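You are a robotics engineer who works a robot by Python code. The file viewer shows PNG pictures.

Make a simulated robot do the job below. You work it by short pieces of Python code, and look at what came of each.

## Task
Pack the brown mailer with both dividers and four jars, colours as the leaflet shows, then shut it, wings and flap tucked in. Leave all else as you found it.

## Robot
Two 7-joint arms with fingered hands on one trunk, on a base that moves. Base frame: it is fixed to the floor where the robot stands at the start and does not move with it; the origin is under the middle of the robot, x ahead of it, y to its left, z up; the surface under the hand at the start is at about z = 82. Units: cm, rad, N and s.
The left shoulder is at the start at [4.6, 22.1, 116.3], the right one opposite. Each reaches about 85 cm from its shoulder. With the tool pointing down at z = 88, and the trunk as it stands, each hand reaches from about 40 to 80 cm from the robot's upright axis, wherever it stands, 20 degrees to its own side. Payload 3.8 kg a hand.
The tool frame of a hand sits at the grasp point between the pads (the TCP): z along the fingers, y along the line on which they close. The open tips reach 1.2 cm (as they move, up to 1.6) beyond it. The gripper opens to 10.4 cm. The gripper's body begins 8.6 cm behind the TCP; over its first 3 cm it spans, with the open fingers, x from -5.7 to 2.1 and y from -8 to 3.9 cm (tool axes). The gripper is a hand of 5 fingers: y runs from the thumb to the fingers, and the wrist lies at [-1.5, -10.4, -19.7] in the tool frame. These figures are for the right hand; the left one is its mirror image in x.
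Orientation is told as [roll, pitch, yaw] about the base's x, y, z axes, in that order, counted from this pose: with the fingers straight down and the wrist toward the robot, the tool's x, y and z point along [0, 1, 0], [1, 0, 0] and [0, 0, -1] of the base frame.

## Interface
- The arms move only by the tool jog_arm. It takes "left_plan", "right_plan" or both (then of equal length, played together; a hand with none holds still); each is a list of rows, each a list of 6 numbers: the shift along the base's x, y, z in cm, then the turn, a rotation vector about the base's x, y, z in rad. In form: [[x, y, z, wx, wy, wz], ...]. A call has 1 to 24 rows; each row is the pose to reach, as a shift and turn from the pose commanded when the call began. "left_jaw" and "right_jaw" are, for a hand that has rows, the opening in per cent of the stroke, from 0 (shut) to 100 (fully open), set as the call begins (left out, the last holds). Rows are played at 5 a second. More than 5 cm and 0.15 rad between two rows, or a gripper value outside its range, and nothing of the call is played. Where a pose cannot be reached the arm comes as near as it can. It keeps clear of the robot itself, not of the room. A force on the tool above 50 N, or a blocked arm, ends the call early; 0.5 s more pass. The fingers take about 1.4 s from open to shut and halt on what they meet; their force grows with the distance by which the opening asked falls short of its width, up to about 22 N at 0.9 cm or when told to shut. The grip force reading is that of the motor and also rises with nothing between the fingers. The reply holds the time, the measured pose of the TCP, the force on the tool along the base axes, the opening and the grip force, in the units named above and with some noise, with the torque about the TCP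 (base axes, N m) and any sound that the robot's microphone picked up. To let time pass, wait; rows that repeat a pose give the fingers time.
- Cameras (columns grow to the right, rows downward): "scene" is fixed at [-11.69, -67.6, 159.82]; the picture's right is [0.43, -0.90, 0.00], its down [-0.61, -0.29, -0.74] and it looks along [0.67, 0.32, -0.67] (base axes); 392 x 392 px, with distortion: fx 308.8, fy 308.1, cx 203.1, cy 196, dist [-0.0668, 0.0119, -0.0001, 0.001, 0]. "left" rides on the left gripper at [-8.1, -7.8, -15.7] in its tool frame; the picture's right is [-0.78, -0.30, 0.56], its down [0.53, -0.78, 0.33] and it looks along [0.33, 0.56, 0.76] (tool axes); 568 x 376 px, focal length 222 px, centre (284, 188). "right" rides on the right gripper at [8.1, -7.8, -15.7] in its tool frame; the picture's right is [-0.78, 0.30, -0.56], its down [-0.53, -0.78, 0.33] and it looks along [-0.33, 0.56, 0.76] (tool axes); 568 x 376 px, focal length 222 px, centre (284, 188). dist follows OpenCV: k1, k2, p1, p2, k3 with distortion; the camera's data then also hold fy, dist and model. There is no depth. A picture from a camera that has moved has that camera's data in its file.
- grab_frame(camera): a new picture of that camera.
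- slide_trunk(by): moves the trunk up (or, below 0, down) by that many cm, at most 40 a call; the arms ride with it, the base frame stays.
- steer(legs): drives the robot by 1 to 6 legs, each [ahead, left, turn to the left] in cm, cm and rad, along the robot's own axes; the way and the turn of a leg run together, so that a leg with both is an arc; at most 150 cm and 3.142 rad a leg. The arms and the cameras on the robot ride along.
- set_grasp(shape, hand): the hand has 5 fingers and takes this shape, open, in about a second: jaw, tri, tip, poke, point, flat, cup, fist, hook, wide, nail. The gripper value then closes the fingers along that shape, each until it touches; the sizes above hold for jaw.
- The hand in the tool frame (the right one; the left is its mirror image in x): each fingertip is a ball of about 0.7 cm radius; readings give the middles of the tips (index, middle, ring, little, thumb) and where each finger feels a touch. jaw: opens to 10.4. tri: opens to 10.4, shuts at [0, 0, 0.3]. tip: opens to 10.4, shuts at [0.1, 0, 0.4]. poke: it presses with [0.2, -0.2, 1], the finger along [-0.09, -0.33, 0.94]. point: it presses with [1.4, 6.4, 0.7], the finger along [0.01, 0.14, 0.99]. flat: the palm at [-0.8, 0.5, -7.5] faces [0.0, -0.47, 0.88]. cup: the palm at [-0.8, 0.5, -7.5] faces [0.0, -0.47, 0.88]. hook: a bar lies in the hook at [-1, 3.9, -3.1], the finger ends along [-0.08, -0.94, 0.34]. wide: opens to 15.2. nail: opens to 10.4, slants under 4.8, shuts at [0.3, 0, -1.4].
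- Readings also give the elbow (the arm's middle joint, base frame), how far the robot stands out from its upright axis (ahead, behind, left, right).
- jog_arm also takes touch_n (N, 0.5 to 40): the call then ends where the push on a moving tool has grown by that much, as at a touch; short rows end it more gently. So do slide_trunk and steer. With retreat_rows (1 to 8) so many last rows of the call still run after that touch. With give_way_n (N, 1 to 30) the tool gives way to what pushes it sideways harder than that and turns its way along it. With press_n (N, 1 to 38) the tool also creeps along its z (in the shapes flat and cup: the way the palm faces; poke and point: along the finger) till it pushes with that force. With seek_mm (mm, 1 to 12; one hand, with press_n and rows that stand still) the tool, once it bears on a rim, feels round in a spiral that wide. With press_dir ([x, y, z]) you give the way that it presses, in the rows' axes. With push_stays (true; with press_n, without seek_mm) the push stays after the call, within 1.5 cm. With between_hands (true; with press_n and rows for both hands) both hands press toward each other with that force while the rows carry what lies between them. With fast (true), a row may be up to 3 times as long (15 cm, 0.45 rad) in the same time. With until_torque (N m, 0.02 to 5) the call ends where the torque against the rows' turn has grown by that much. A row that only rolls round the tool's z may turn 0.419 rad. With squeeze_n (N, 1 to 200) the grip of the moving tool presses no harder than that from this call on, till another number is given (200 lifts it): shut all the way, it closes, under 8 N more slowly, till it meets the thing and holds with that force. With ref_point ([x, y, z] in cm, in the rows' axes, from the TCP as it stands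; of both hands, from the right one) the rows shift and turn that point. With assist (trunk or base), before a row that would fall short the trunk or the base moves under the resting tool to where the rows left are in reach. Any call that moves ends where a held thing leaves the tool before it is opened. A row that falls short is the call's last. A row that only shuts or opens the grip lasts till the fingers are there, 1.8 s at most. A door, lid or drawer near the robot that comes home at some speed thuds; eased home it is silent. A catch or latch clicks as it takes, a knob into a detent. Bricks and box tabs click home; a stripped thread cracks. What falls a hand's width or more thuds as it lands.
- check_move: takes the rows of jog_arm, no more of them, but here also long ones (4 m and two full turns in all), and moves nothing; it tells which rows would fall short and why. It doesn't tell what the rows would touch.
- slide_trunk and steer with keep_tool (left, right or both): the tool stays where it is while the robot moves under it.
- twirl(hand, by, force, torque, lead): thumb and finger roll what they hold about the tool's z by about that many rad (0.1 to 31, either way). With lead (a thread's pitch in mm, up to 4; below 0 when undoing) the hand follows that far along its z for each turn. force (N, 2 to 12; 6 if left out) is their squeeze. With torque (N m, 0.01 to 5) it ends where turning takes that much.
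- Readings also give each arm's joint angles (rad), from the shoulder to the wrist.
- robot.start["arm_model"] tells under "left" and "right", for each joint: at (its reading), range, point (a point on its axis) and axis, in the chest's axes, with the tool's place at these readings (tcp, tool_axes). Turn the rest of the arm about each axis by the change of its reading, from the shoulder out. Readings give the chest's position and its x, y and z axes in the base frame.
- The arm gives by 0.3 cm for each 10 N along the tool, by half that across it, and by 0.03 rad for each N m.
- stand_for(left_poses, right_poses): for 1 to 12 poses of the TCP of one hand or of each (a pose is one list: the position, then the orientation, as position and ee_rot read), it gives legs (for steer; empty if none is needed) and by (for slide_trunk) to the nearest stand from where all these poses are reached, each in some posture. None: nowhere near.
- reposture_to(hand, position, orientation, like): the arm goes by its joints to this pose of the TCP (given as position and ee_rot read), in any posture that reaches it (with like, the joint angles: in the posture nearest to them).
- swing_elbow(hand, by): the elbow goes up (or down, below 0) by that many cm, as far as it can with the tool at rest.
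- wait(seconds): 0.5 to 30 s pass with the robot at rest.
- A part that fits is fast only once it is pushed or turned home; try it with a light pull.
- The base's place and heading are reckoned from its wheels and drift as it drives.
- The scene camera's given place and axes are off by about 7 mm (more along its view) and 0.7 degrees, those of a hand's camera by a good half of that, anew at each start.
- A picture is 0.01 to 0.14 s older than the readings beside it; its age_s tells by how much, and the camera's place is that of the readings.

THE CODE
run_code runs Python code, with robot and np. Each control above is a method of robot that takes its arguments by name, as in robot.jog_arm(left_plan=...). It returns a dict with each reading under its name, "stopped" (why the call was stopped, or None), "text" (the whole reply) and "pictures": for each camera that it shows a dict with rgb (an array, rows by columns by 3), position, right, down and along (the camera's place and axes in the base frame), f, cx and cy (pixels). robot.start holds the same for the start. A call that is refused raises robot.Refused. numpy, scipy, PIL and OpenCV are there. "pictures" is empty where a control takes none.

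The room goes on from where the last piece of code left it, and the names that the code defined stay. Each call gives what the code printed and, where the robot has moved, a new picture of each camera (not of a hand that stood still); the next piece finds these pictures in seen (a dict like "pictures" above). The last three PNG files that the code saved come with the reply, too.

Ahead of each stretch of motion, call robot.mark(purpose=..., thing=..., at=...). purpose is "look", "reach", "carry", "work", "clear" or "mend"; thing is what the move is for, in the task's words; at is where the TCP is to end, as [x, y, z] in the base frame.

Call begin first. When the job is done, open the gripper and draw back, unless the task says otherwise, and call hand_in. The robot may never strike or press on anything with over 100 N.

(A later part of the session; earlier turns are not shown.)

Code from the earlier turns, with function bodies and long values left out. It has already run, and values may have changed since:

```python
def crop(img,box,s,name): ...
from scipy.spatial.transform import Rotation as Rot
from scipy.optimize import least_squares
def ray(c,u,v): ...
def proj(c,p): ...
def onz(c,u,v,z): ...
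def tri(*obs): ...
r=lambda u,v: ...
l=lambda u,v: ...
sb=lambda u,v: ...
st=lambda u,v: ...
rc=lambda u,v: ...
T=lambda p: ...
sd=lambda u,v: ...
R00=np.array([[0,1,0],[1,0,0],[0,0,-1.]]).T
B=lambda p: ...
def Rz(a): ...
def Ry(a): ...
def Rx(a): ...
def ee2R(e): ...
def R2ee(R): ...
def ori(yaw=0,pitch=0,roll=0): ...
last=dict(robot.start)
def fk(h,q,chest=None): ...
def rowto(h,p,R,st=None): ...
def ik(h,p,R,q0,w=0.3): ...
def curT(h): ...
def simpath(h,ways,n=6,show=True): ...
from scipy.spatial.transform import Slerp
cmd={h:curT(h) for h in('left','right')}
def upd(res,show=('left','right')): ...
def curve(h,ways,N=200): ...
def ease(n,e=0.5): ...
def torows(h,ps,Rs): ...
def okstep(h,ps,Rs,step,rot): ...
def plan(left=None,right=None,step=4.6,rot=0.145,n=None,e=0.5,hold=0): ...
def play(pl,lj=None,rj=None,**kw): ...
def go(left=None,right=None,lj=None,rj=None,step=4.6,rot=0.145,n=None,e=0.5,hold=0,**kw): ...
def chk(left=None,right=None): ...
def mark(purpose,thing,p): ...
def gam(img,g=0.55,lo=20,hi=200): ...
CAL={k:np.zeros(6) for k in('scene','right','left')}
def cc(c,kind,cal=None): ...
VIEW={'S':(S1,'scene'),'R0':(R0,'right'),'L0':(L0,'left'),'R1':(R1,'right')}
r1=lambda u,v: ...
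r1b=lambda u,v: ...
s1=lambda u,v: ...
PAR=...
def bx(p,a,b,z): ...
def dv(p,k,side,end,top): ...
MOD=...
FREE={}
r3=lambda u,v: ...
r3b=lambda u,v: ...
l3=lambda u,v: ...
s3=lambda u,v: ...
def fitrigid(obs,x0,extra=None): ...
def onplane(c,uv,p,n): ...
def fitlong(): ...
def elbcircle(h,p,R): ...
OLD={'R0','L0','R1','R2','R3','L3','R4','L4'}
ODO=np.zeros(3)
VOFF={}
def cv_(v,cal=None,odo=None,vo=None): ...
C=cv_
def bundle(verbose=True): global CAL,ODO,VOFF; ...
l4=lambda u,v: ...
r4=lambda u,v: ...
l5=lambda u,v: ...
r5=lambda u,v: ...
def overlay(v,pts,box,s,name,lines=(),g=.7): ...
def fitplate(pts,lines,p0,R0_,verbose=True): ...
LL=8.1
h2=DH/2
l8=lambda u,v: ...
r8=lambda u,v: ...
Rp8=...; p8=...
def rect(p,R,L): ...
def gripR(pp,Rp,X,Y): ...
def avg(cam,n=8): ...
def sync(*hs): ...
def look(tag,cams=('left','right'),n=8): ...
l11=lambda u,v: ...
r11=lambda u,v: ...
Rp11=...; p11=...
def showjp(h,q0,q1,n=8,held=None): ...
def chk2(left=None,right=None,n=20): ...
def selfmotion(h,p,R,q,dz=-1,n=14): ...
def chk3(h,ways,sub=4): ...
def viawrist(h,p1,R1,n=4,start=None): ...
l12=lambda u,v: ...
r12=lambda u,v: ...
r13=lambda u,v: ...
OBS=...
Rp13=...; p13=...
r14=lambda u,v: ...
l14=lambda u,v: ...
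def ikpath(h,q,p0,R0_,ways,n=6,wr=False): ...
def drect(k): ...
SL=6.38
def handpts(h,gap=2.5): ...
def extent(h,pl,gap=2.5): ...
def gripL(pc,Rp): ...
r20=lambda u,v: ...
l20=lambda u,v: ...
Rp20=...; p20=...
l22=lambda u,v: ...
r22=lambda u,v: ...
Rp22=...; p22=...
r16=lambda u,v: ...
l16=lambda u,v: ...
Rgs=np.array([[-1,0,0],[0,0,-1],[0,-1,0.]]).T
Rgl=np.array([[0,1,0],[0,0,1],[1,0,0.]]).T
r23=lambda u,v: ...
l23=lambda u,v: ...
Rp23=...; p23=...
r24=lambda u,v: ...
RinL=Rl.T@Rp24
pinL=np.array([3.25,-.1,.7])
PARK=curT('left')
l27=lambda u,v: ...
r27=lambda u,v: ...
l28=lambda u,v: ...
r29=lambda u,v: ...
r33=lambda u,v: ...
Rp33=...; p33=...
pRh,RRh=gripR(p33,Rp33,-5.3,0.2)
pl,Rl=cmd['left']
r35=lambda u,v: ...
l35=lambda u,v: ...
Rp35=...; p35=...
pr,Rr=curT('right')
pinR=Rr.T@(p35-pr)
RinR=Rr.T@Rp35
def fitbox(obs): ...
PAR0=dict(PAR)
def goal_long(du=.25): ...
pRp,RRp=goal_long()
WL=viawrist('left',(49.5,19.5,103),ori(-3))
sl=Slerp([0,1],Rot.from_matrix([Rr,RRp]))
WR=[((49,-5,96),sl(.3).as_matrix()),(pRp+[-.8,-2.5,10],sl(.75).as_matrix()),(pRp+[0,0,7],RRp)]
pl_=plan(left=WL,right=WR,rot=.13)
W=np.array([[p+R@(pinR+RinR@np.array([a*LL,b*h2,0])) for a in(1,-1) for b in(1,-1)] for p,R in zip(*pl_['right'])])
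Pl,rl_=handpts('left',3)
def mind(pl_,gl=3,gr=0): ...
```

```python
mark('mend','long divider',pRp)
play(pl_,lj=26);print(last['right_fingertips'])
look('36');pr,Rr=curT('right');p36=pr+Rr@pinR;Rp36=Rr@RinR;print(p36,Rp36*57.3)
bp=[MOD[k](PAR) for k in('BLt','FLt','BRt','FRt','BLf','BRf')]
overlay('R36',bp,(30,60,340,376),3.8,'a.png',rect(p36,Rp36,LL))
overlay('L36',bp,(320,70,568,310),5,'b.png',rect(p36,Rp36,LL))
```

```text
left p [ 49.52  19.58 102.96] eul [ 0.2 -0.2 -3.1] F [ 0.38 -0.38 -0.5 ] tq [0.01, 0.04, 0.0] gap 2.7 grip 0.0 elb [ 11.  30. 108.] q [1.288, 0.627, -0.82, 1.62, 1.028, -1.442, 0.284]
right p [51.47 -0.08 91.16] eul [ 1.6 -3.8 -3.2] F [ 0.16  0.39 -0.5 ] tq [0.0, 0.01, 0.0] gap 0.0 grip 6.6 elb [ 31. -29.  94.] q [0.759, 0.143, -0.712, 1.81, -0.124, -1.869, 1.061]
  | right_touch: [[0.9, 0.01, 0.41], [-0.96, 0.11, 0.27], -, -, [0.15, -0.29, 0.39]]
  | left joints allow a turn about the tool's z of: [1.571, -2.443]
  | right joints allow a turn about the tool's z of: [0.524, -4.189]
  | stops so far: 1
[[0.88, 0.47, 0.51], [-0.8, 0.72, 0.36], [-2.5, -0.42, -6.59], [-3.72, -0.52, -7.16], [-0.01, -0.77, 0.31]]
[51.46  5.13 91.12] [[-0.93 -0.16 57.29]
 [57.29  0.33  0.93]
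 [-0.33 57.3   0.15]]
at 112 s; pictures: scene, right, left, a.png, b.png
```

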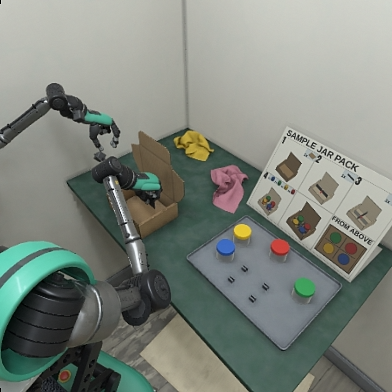

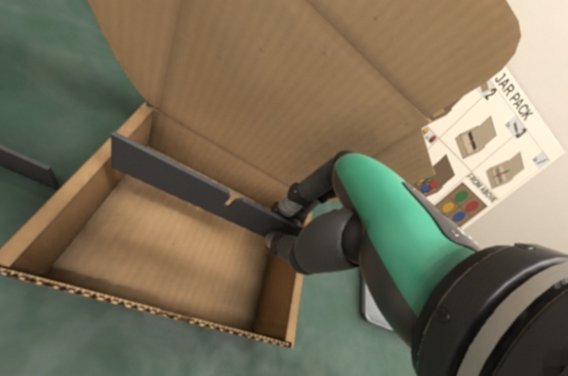

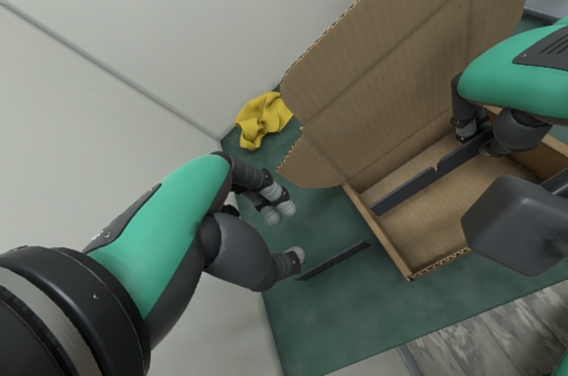

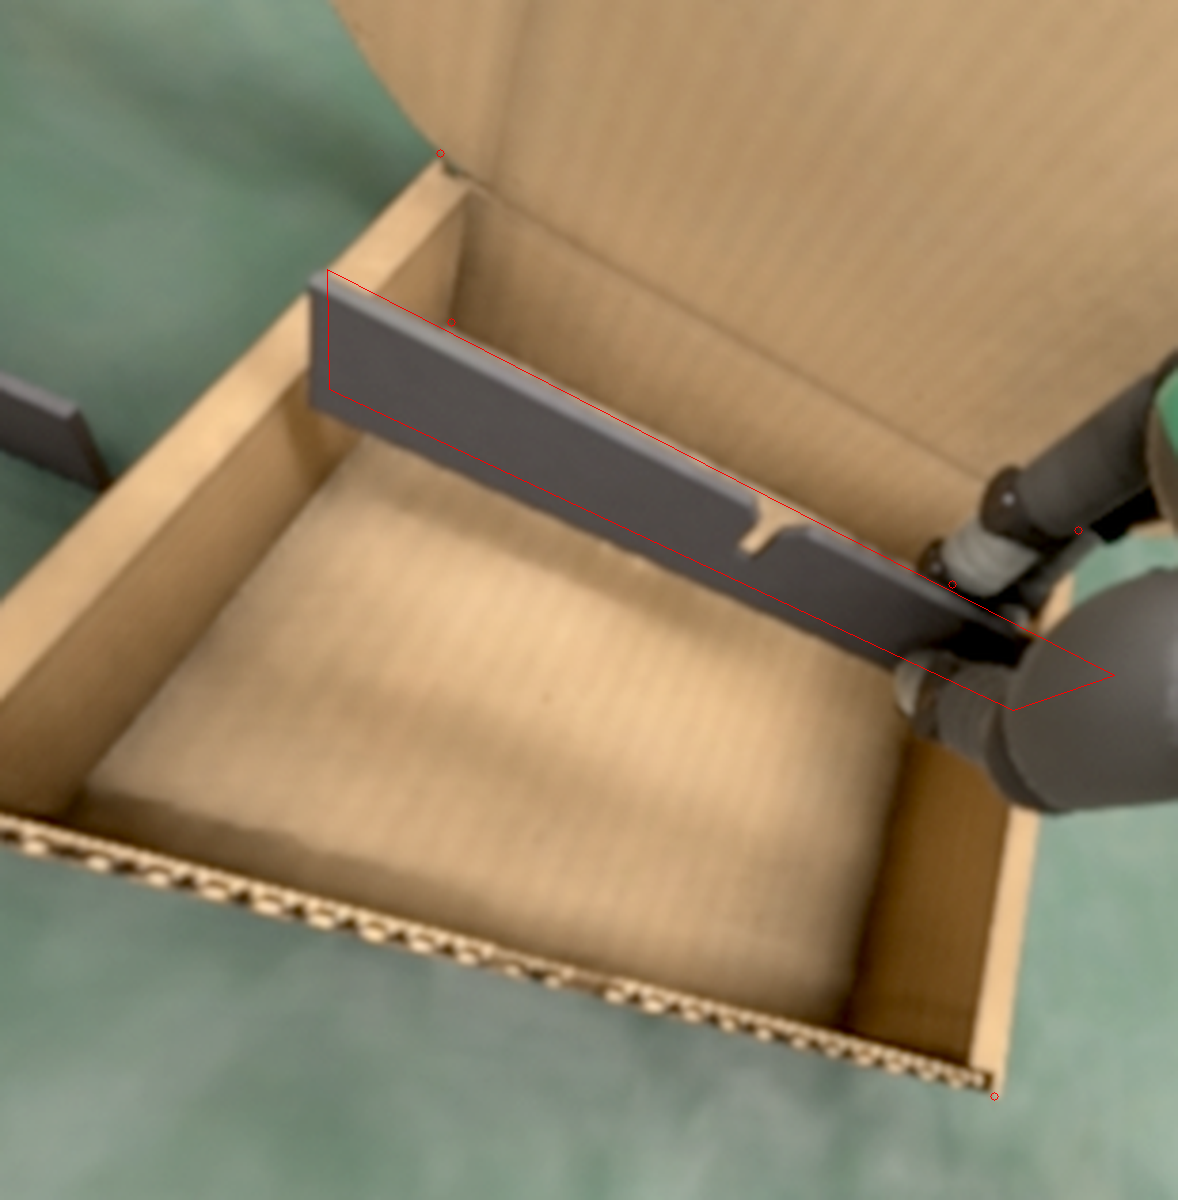

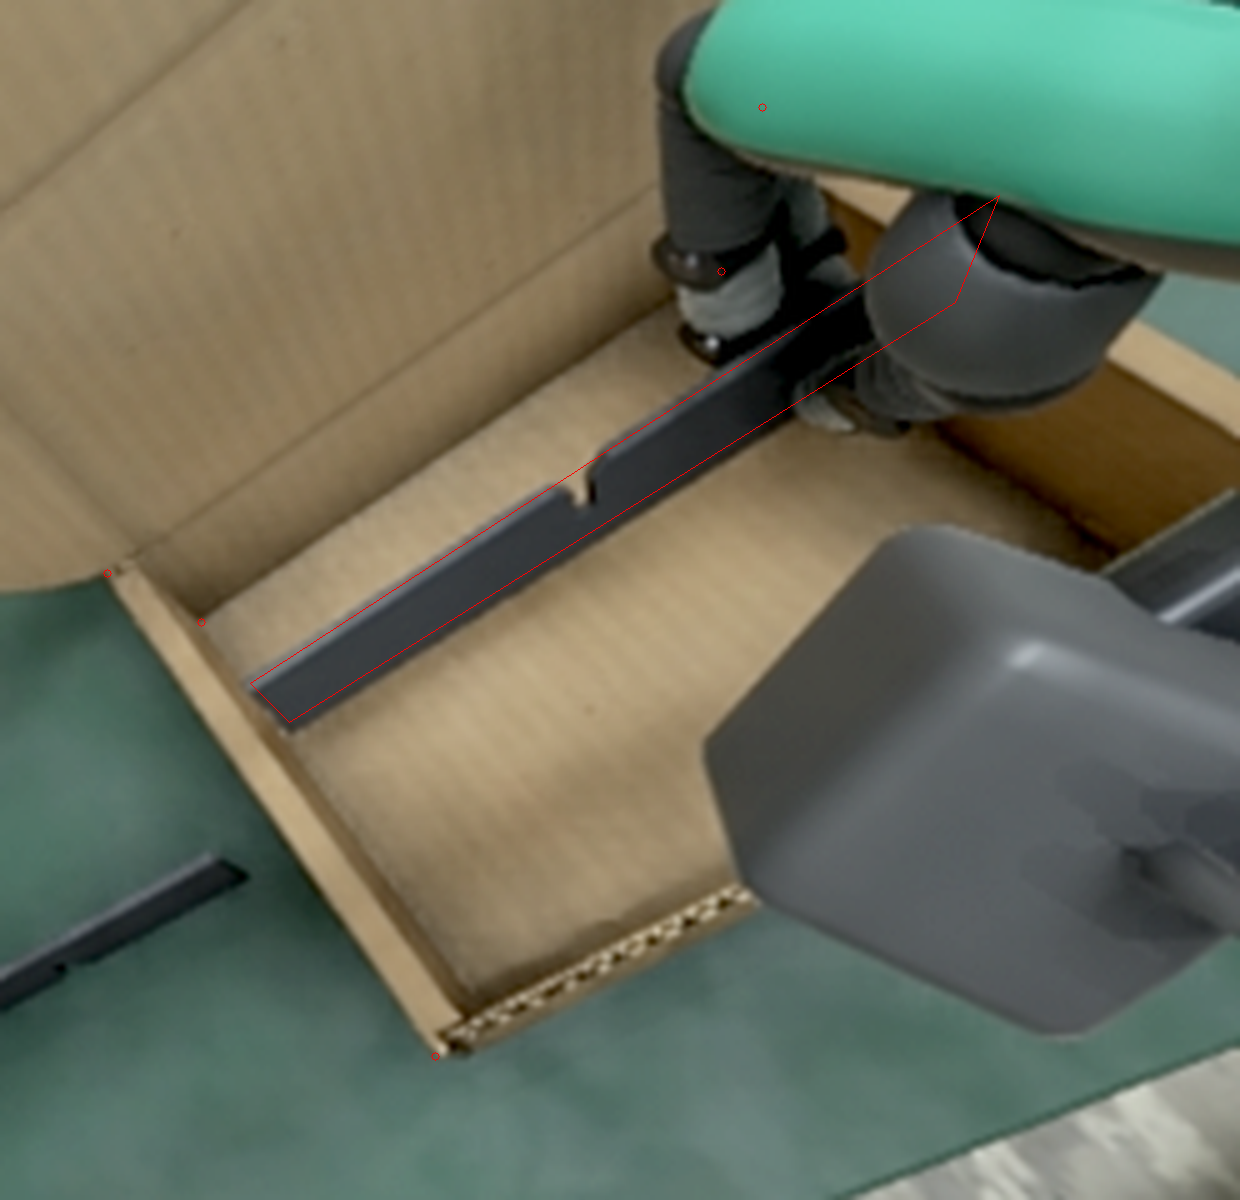

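```python
r36=lambda u,v:(30+u/3.8,60+v/3.8)
t=.15
PL={ 
'8':(p8,Rp8,[('L8',(LL,h2,t),l8(677,362)),('L8',(LL,-h2,t),l8(744,574)),('R8',(LL,-h2,0),r8(305,417)),('R8',(-LL,h2,0),r8(884,746)),('R8',(0,h2,0),r8(637,602))]),
'11':(p11,Rp11,[('L11',(LL,h2,t),l11(940,119)),('L11',(LL,-h2,t),l11(1067,410)),('L11',(-LL,-h2,t),l11(172,876)),('R11',(LL,-h2,-t),r11(274,391)),('R11',(LL,h2,-t),r11(355,254)),('R11',(LL,h2,t),r11(366,235))]),
'13':(p13,Rp13,[('R13',(LL,h2,-t),r13(546,170)),('L13',(LL,h2,-t),l12(240,717)),('R13',(LL,-h2,-t),r13(488,268)),('L13',(LL,-h2,-t),l12(283,757)),('R13',(0,0,-t),r13(852,497))]),
'20':(p20,Rp20,[('R20',(SL,-h2,-t),r20(247,303)),('R20',(SL,h2,-t),r20(315,208)),('R20',(SL,h2,t),r20(323,189)),('L20',(SL,-h2,t),l20(741,493)),('L20',(SL,h2,-t),l20(818,543)),('R20',(0,0,-t),r20(607,463))]),
'22':(p22,Rp22,[('L22',(SL,-h2,t),l22(896,88)),('L22',(SL,h2,-t),l22(1063,203)),('L22',(-SL,h2,-t),l22(293,696)),('L22',(-SL,-h2,-t),l22(55,688)),('R22',(SL,-h2,-t),r22(105,315)),('R22',(SL,h2,t),r22(166,227))]),
'23':(p23,Rp23,[('R23',(SL,-h2,-t),r23(176,90)),('R23',(SL,h2,t),r23(84,370)),('R23',(-SL,-h2,t),r23(1100,655)),('R23',(-SL,h2,t),r23(945,822)),('L23',(SL,-h2,t),l23(835,84)),('L23',(SL,h2,-t),l23(994,187)),('L23',(-SL,h2,-t),l23(276,664)),('L23',(-SL,-h2,-t),l23(58,660))]),
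'33':(p33,Rp33,[('R33',(LL,h2,t),r33(58,138)),('R33',(LL,h2,-t),r33(55,160)),('R33',(LL,-h2,-t),r33(66,226)),('R33',(-LL,h2,0),r33(940,580)),('L33',(LL,h2,t),l8(859,249)),('L33',(LL,-h2,t),l8(966,468))]),
'35':(p35,Rp35,[('R35',(LL,h2,t),r35(122,153)),('R35',(LL,h2,-t),r35(111,178)),('R35',(LL,-h2,-t),r35(111,330)),('R35',(.58,h2,t),r35(700,452)),('R35',(-.58,h2,t),r35(770,488)),('L35',(LL,h2,t),l35(1018,233)),('L35',(LL,-h2,t),l35(1129,459)),('L35',(.58,h2,t),l35(634,402)),('L35',(-.58,h2,t),l35(575,426))]),
'36':(p36,Rp36,[('R36',(LL,h2,t),r36(318,270)),('R36',(LL,h2,-t),r36(308,287)),('R36',(LL,-h2,-t),r36(309,405)),('R36',(.58,h2,t),r36(757,494)),('R36',(-.58,h2,t),r36(812,525)),('R36',(0,0,-t),r36(742,553)),('L36',(LL,h2,t),l12(238,683)),('L36',(LL,h2,-t),l12(247,694)),('L36',(LL,-h2,-t),l12(291,734)),('L36',(.58,h2,t),l12(553,483)),('L36',(-.58,h2,t),l12(603,451))])}
OBS1=[o for o in OBS if VIEW[o[0]][1]!='scene' and o[0] not in OLD]+[('R16','spot',r16(578,588)),('L16','spot',l16(461,698)),('R16','BLf',r16(573,202)),('R16','BRf',r16(990,568)),('L27','spot',l27(799,535)),('L27','BRf',l27(928,155)),('L27','BLf',l27(472,466)),('R27','FLt',r27(311,96)),('R27','FRt',r27(55,690)),('R27','BRt',r27(748,990)),('R27','FRb',r27(18,858)),('L27','BLt',l27(381,407)),('L27','FLt',l27(637,841))]
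cnt={};[cnt.__setitem__(o[1],cnt.get(o[1],0)+1) for o in OBS1];OBS1=[o for o in OBS1 if o[1] in MOD or cnt[o[1]]>1]
def bundle2():
    global CAL,VOFF
    names=sorted({n for _,n,_ in OBS1 if n not in MOD});used=sorted({o[0] for o in OBS1}|{o[0] for k in PL for o in PL[k][2]})
    ks=['bu','bv','ba','hw','hd','zt','H','wt','ft'];pk=list(PL)
    x0=np.r_[CAL['right'],CAL['left'],[PAR0[k] for k in ks],np.ravel([FREE[n] for n in names]),np.ravel([np.r_[PL[k][0],0,0,0] for k in pk]),np.zeros(3*len(used))]
    a=21;b=a+3*len(names);c=b+6*len(pk);sig=np.r_[[.25,.25,.4,.005,.005,.005]*2]
    def un(x): return dict(scene=CAL['scene'],right=x[:6],left=x[6:12]),dict(PAR0,**dict(zip(ks,x[12:a]))),dict(zip(names,x[a:b].reshape(-1,3))),dict(zip(pk,x[b:c].reshape(-1,6))),dict(zip(used,x[c:].reshape(-1,3)))
    def f(x):
        cal,p,fr,pp,vo=un(x);cs={v:cv_(v,cal,ODO,vo) for v in used}
        e=[(proj(cs[v],MOD[n](p) if n in MOD else fr[n])-uv)/.5 for v,n,uv in OBS1]
        for k in pk:
            R=Rot.from_rotvec(pp[k][3:]).as_matrix()@PL[k][1];e+=[(proj(cs[v],pp[k][:3]+R@np.array(q))-uv)/.5 for v,q,uv in PL[k][2]]
        return np.r_[np.ravel(e),x[:12]/sig,x[c:]/.07]
    s=least_squares(f,x0,loss='soft_l1',max_nfev=15);CAL,p,fr,pp,vo=un(s.x);VOFF.update(vo);FREE.update(fr);PAR0.update(p)
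    e=s.fun[:len(s.fun)-12-3*len(used)]*.5;print('rms',np.sqrt((e**2).mean()),{k:(v[:3].round(2),np.degrees(v[3:]).round(2)) for k,v in CAL.items()},{k:round(float(p[k]),2) for k in ks},fr['spot'],{k:v.round(2) for k,v in vo.items() if np.abs(v).max()>.08})
    return {k:(pp[k][:3],Rot.from_rotvec(pp[k][3:]).as_matrix()@PL[k][1]) for k in pk}
PP=bundle2();print(PP['36'][0],PP['36'][1]*57.3);print('23',PP['23'][0])
for k in('hw','hd','zt','H','wt','ft'): PAR[k]=PAR0[k]
SPOT=Rz(-PAR0['ba'])@(FREE['spot']-[PAR0['bu'],PAR0['bv'],0]);MOD['spotb']=lambda p:bx(p,*SPOT)
fitbox([('R36','BLt',r36(438,156)),('R36','FRt',r36(1001,1097)),('R36','spotb',r36(548,696)),('L36','BLt',l12(107,574)),('L36','FLt',l12(441,1060)),('L36','BLf',l12(203,622)),('L36','spotb',l12(589,709))])
```

```text
rms 0.4196334108114374 {'scene': (array([-0.69,  0.1 ,  1.45]), array([-0.03,  0.06, -0.14])), 'right': (array([ 0.03, -0.2 , -0.18]), array([-0.1 , -0.03,  0.22])), 'left': (array([-0.03, -0.28, -0.21]), array([-0.13,  0.29, -0.07]))} {'bu': 50.47, 'bv': 5.13, 'ba': -0.12, 'hw': 10.01, 'hd': 7.55, 'zt': 82.02, 'H': 6.23, 'wt': 1.11, 'ft': 0.59} [48.95  6.96 82.11] {'L12': array([-0.  , -0.09, -0.02]), 'L13': array([ 0.  , -0.09, -0.01]), 'L27': array([0.01, 0.16, 0.02]), 'L5': array([0.  , 0.09, 0.06])}
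[51.12  5.32 91.21] [[-1.02  0.99 57.28]
 [57.29  0.15  1.02]
 [-0.13 57.29 -0.99]]
23 [50.8   5.12 88.82]
box [50.93  5.02  1.42] res [ 0.1  1.2 -0.4 -0.6 -0.2  0.9 -0.2  0.  -0.3 -1.  -0.3  0.4  0.2  0.2]
at 112 s; pictures: none, as the robot has not moved
```

```python
pr,Rr=curT('right');p36,Rp36=PP['36'];pinR=Rr.T@(p36-pr);RinR=Rr.T@Rp36;print(pinR)
pRp,RRp=goal_long(.22);print(pRp,np.degrees(Rot.from_matrix(RRp@R00.T).as_euler('xyz')));sync('right')
go(right=[(pRp+[0,0,5.2],RRp),(pRp+[0,0,.8],RRp)],step=1.8)
err=curT('right')[0]-cmd['right'][0];print(err)
go(right=[(pRp+[0,0,-.5]-err*[1,1,0]*.7,RRp)],n=8,e=0,touch_n=1.5);print(last['right_fingertips'])
look('37');pr,Rr=curT('right');p37=pr+Rr@pinR;Rp37=Rr@RinR;print(p37,Rp37*57.3)
overlay('R37',[],(80,100,300,260),5.5,'a.png',g=.5)
overlay('L37',[],(370,140,520,250),8,'b.png',g=.5)
```

```text
[ 5.38 -0.65  0.06]
[51.54 -0.38 83.95] [ 1.81 -4.82 -2.81]
right p [51.45 -0.23 84.77] eul [ 2.1 -4.7 -2.7] F [0.79 0.45 0.8 ] tq [-0.08, 0.05, 0.03] gap 0.0 grip 5.6 elb [ 29. -31.  92.] q [0.658, 0.192, -0.763, 1.765, -0.162, -1.71, 1.138]
  | right_touch: [[0.79, -0.05, 0.38], [-0.87, 0.12, 0.32], [-3.77, 1.79, -3.49], -, [0.09, -0.38, 0.39]]
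  | right joints allow a turn about the tool's z of: [0.873, -4.014]
  | stops so far: 1
[-0.09  0.15  0.02]
right p [51.41 -0.26 84.75] eul [ 2.  -4.7 -2.9] F [-0.22 -0.75  0.8 ] tq [-0.09, 0.0, -0.01] gap 0.0 grip 5.9 elb [ 29. -31.  92.] q [0.658, 0.19, -0.763, 1.766, -0.162, -1.712, 1.136]
  | right_touch: [[0.84, -0.02, 0.45], [-0.79, 0.13, 0.34], [-3.72, 1.72, -3.5], -, [0.1, -0.27, 0.41]]
  | right joints allow a turn about the tool's z of: [0.873, -4.014]
  | stops so far: 1
  | stopped in row 2 (right hand): the force on the tool changed by as much as was asked; the commanded pose now lies on the row's line, as far along as the tool got
STOPPED stopped in row 2 (right hand): the force on the tool changed by as much as was asked; the commanded pose now lies on the row's line, as far along as the tool got
[[0.88, 0.47, 0.51], [-0.8, 0.72, 0.36], [-2.5, -0.42, -6.59], [-3.72, -0.52, -7.16], [-0.01, -0.77, 0.31]]
[51.03  5.14 84.83] [[-1.39  0.11 57.28]
 [57.28 -0.2   1.39]
 [ 0.2  57.3  -0.1 ]]
at 115 s; pictures: scene, right, a.png, b.png
```

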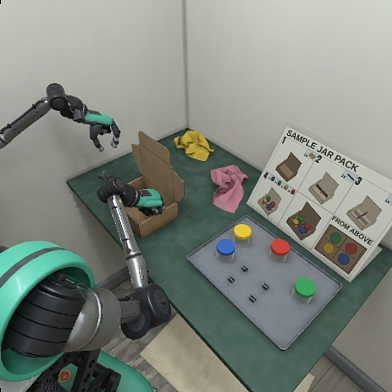

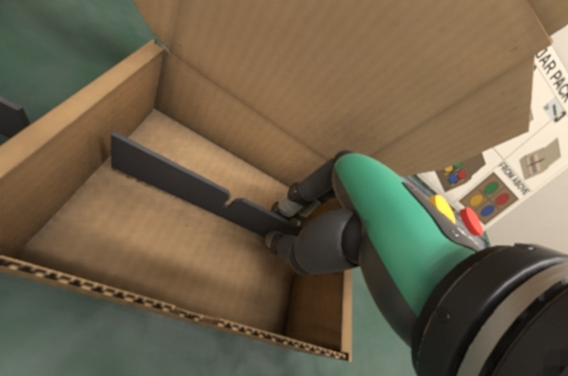

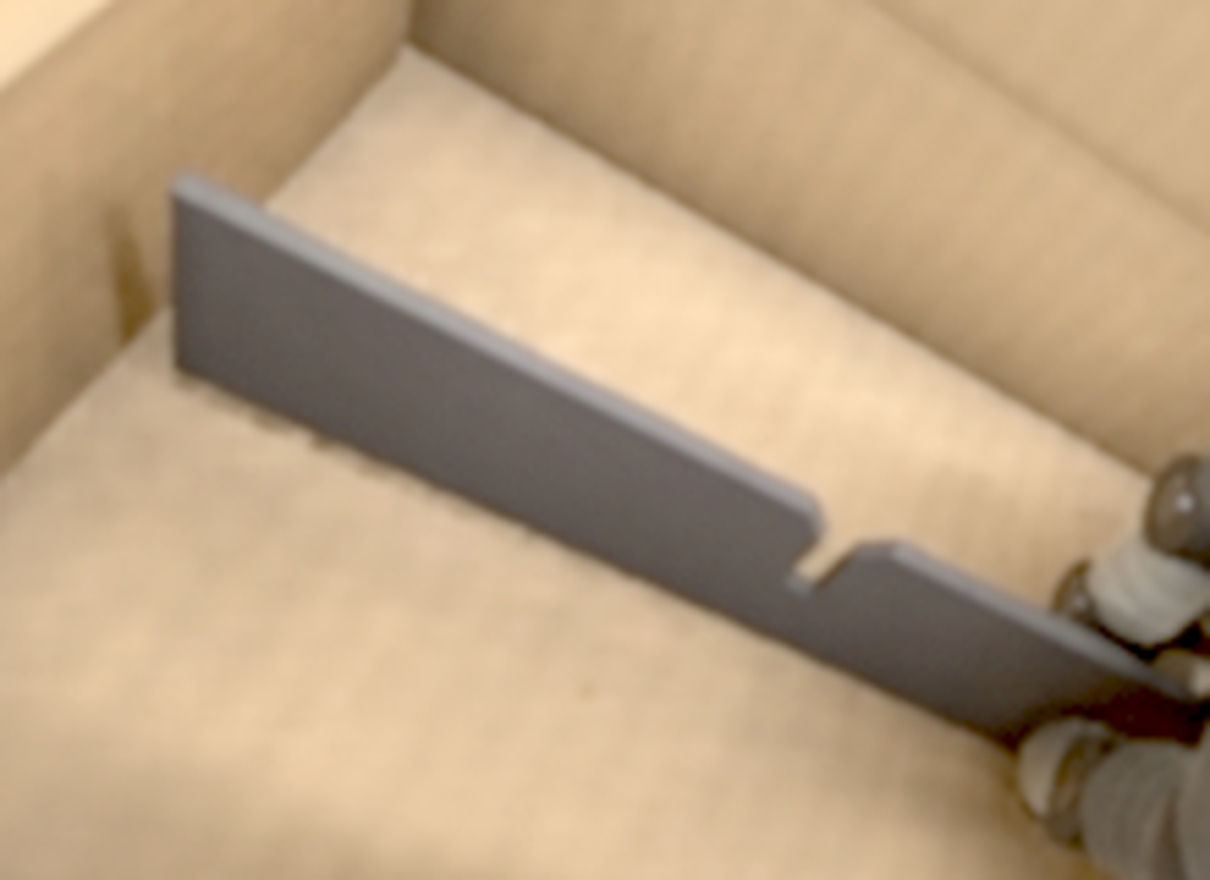

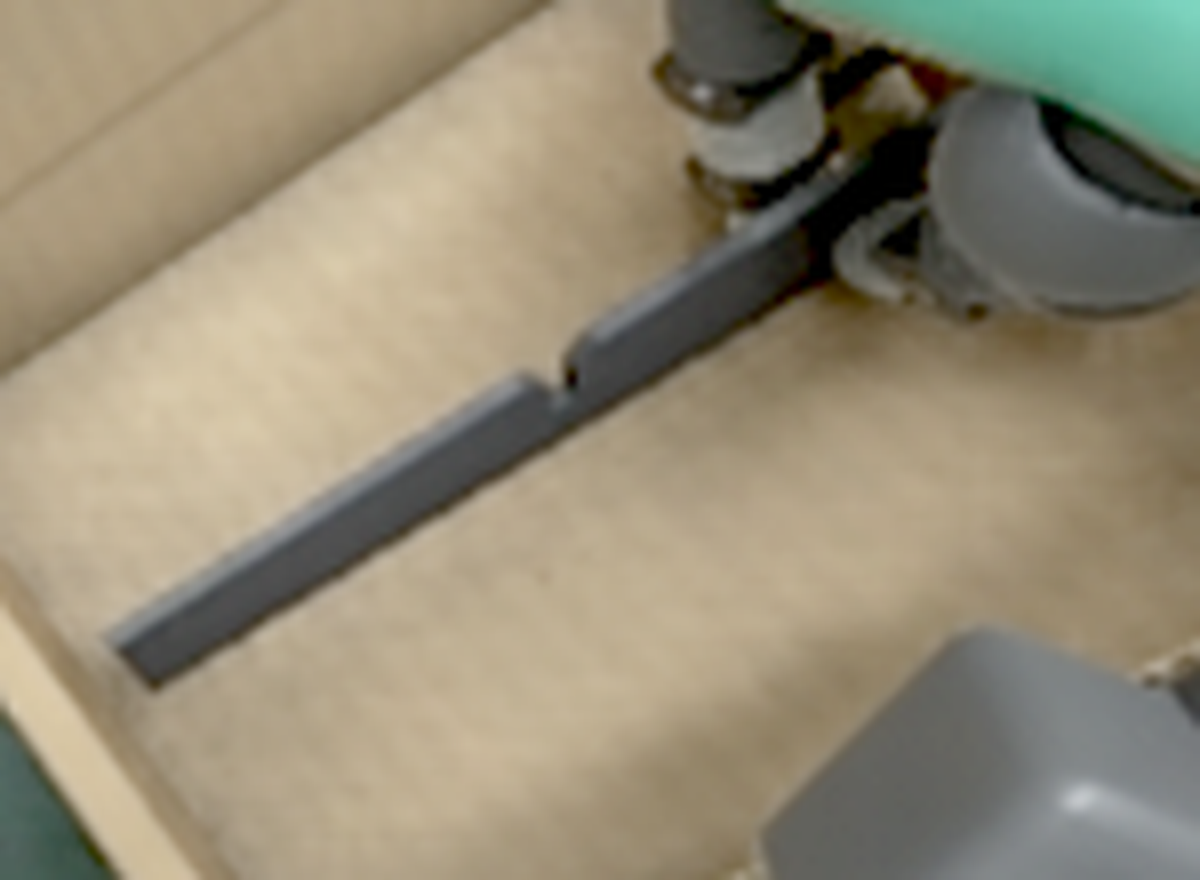

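```python
p0,R0_=cmd['right'];Rl_=lambda a:Rz(PAR['ba'])@Rx(a)@Rz(-PAR['ba'])@R0_
go(right=[(p0+[0,0,.05],Rl_(-4)),(p0+[.03,0,-.3],Rl_(-9)),(p0+[.05,-.05,-.6],Rl_(-12))],n=7,e=.2);print(last['right_fingertips'])
p1,R1=cmd['right']
go(right=[(p1+[0,0,-.6],R1)],n=6,e=0,touch_n=1.5);print(last['right_fingertips'])
look('38')
overlay('R38',[],(80,120,300,280),5.5,'a.png',g=.5)
overlay('L38',[],(370,140,520,250),8,'b.png',g=.5)
```

```text
right p [51.42 -0.39 84.16] eul [-9.7 -5.7 -1.7] F [0.64 0.27 0.9 ] tq [0.03, -0.02, -0.04] gap 0.05 grip 5.8 elb [ 30. -28.  94.] q [0.745, 0.131, -0.846, 1.628, -0.223, -1.819, 1.063]
  | right_touch: [[0.78, -0.03, 0.43], [-0.94, 0.16, 0.23], -, -, [0.19, -0.27, 0.29]]
  | right joints allow a turn about the tool's z of: [0.698, -2.967]
  | stops so far: 1
[[0.88, 0.47, 0.51], [-0.9, 0.75, 0.37], [-2.5, -0.42, -6.59], [-3.72, -0.52, -7.16], [0.1, -0.8, 0.28]]
right p [51.45 -0.35 84.14] eul [-9.6 -5.6 -1.7] F [ 0.27 -0.64  1.7 ] tq [0.04, -0.03, -0.03] gap 0.05 grip 5.6 elb [ 30. -28.  94.] q [0.745, 0.129, -0.845, 1.625, -0.222, -1.817, 1.063]
  | right_touch: [[0.86, 0.0, 0.34], [-0.96, 0.24, 0.34], -, -, [0.12, -0.26, 0.32]]
  | right joints allow a turn about the tool's z of: [0.698, -2.967]
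  | stops so far: 1
  | stopped in row 3 (right hand): the force on the tool changed by as much as was asked; the commanded pose now lies on the row's line, as far along as the tool got
STOPPED stopped in row 3 (right hand): the force on the tool changed by as much as was asked; the commanded pose now lies on the row's line, as far along as the tool got
[[0.88, 0.47, 0.51], [-0.9, 0.75, 0.37], [-2.5, -0.42, -6.59], [-3.72, -0.52, -7.16], [0.1, -0.8, 0.28]]
at 118 s; pictures: scene, right, a.png, b.png
```

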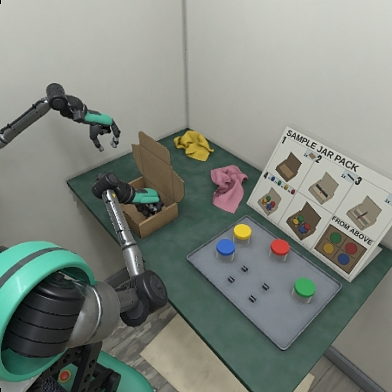

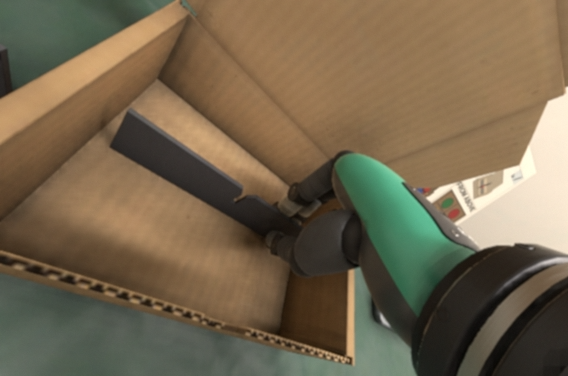

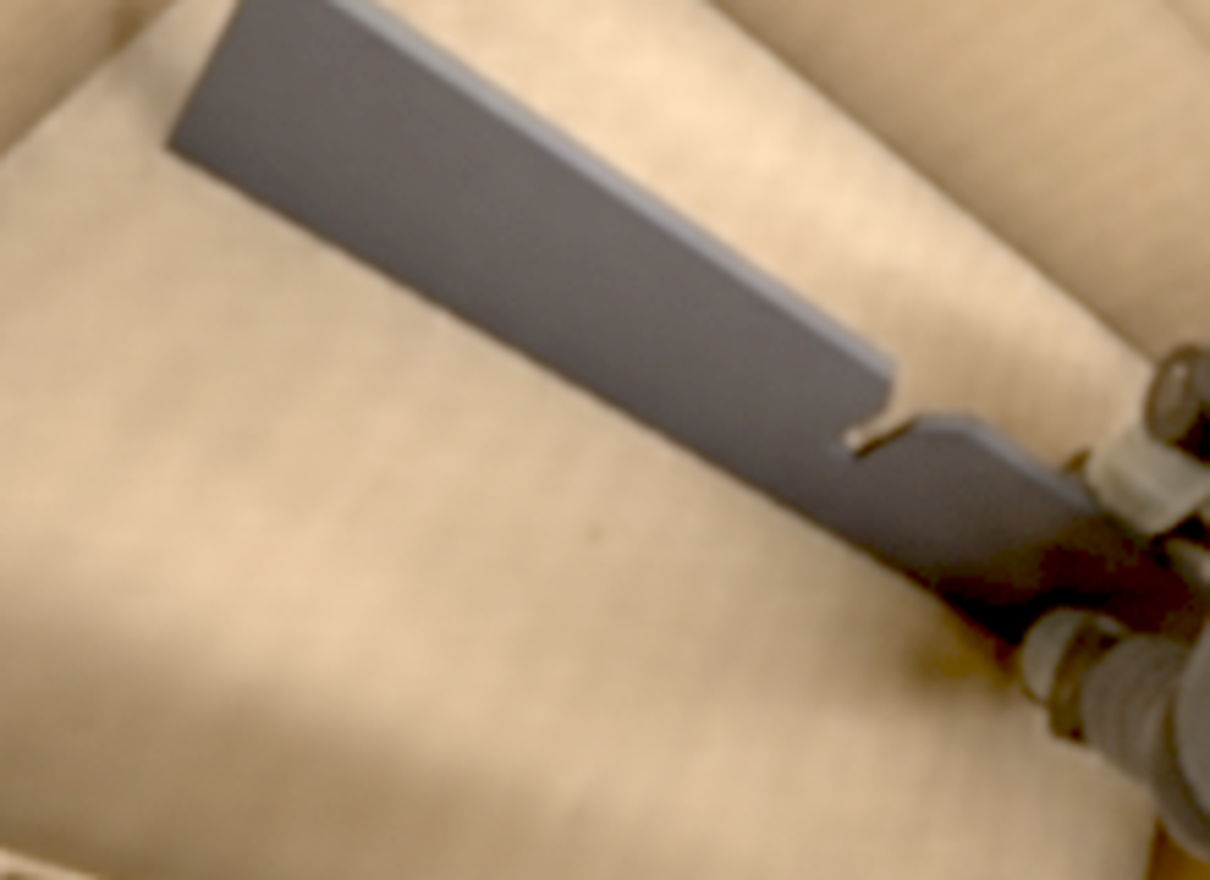

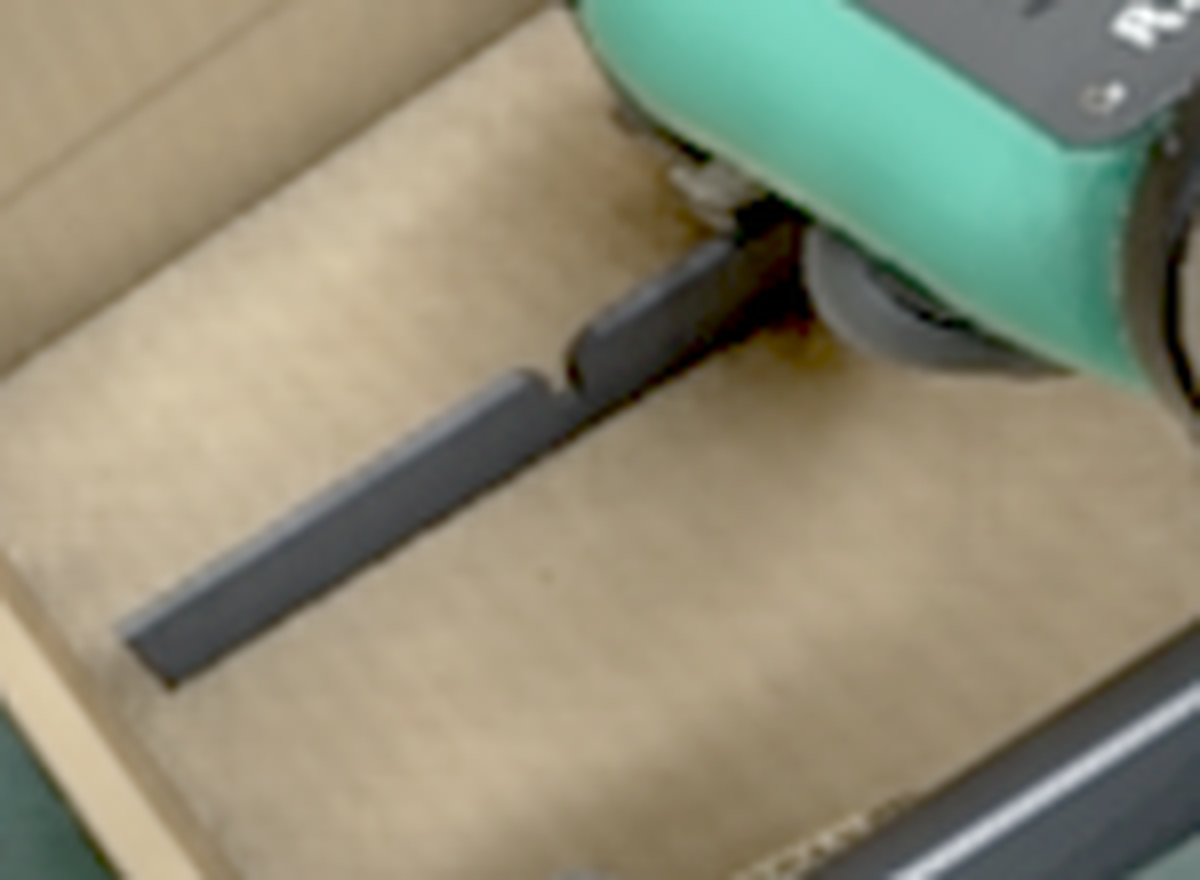

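```python
import inspect
look('39')
crop(gam(VIEW['R39'][0]['rgb'],.7),(0,0,568,376),2,'a.png')
crop(gam(VIEW['L39'][0]['rgb'],.7),(0,0,568,376),2,'b.png')
s=avg('scene',6);crop(s['rgb'],(0,0,392,392),2.5,'c.png')
print(gripR,goal_long,Rgl,Rgs,PARK,pinL,RinL,sep='\n')
```

```text
<function gripR at 0x7fc164cc0900>
<function goal_long at 0x7fc164c78860>
[[0. 0. 1.]
 [1. 0. 0.]
 [0. 1. 0.]]
[[-1.  0.  0.]
 [ 0.  0. -1.]
 [ 0. -1.  0.]]
(array([50.16, 20.35, 84.6 ]), array([[ 0.05,  1.  ,  0.03],
       [ 1.  , -0.05, -0.02],
       [-0.02,  0.03, -1.  ]]))
[ 3.25 -0.1   0.7 ]
[[-1.    0.02  0.05]
 [ 0.05 -0.03  1.  ]
 [ 0.02  1.    0.03]]
at 118 s; pictures: a.png, b.png, c.png
```

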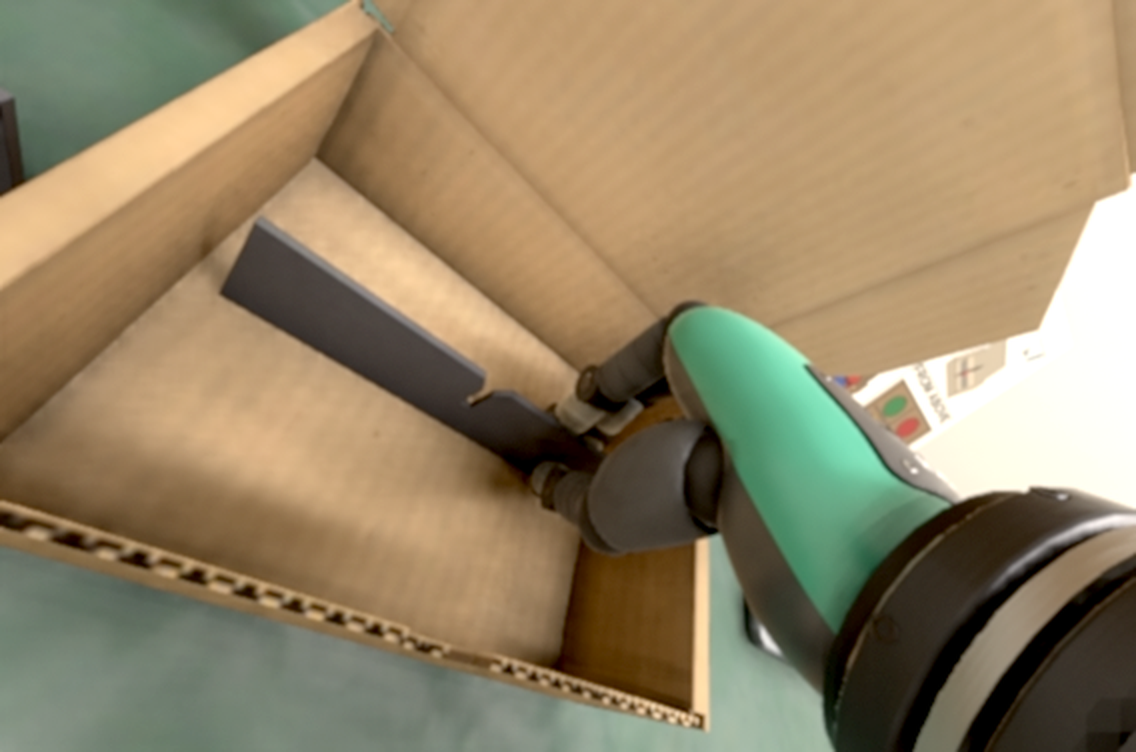

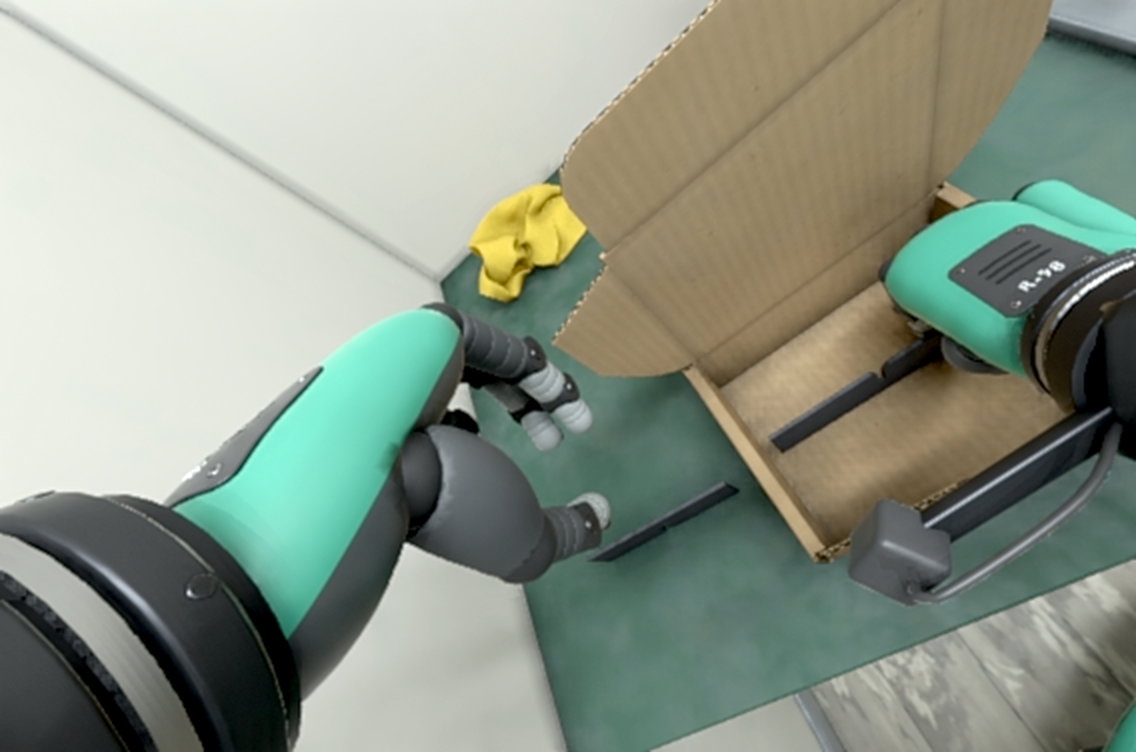

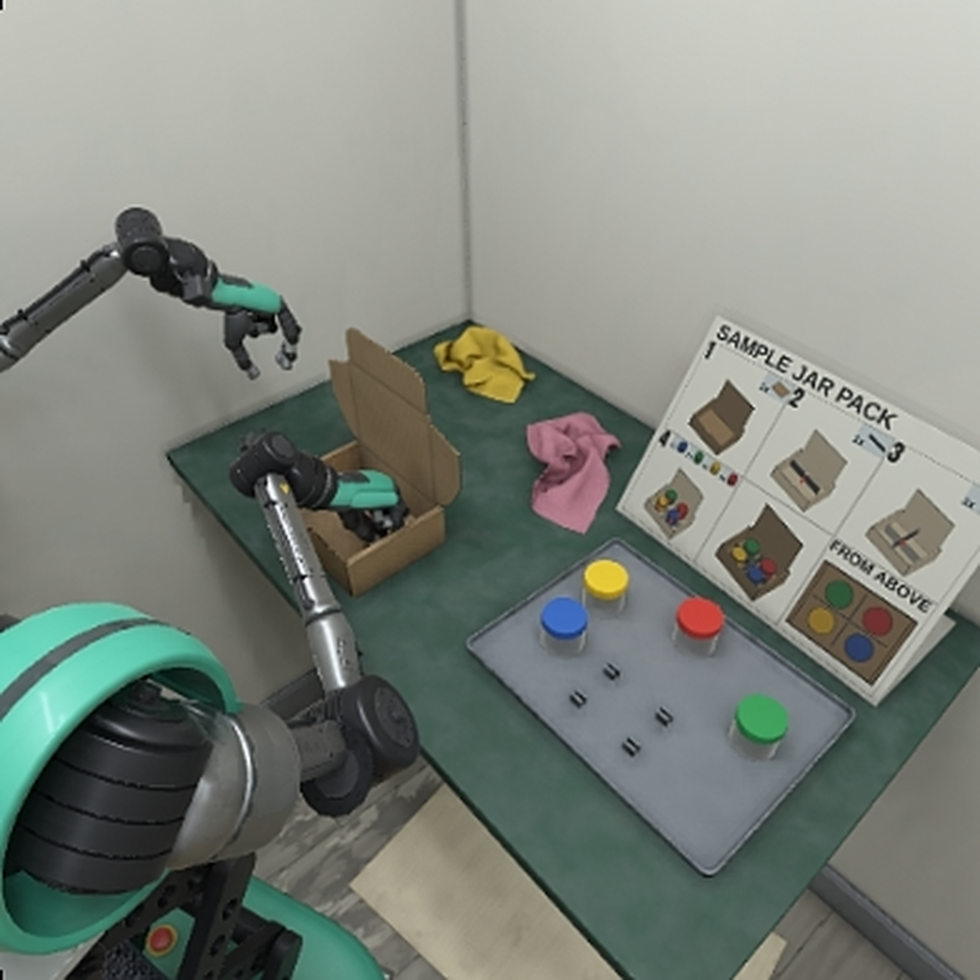

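```python
crop(gam(VIEW['R39'][0]['rgb'],.7),(100,95,300,245),5.5,'a.png')
crop(gam(VIEW['L39'][0]['rgb'],.7),(370,150,490,240),9,'b.png')
print(h2,LL,SL)
```

```text
1.91 8.1 6.38
at 118 s; pictures: a.png, b.png
```

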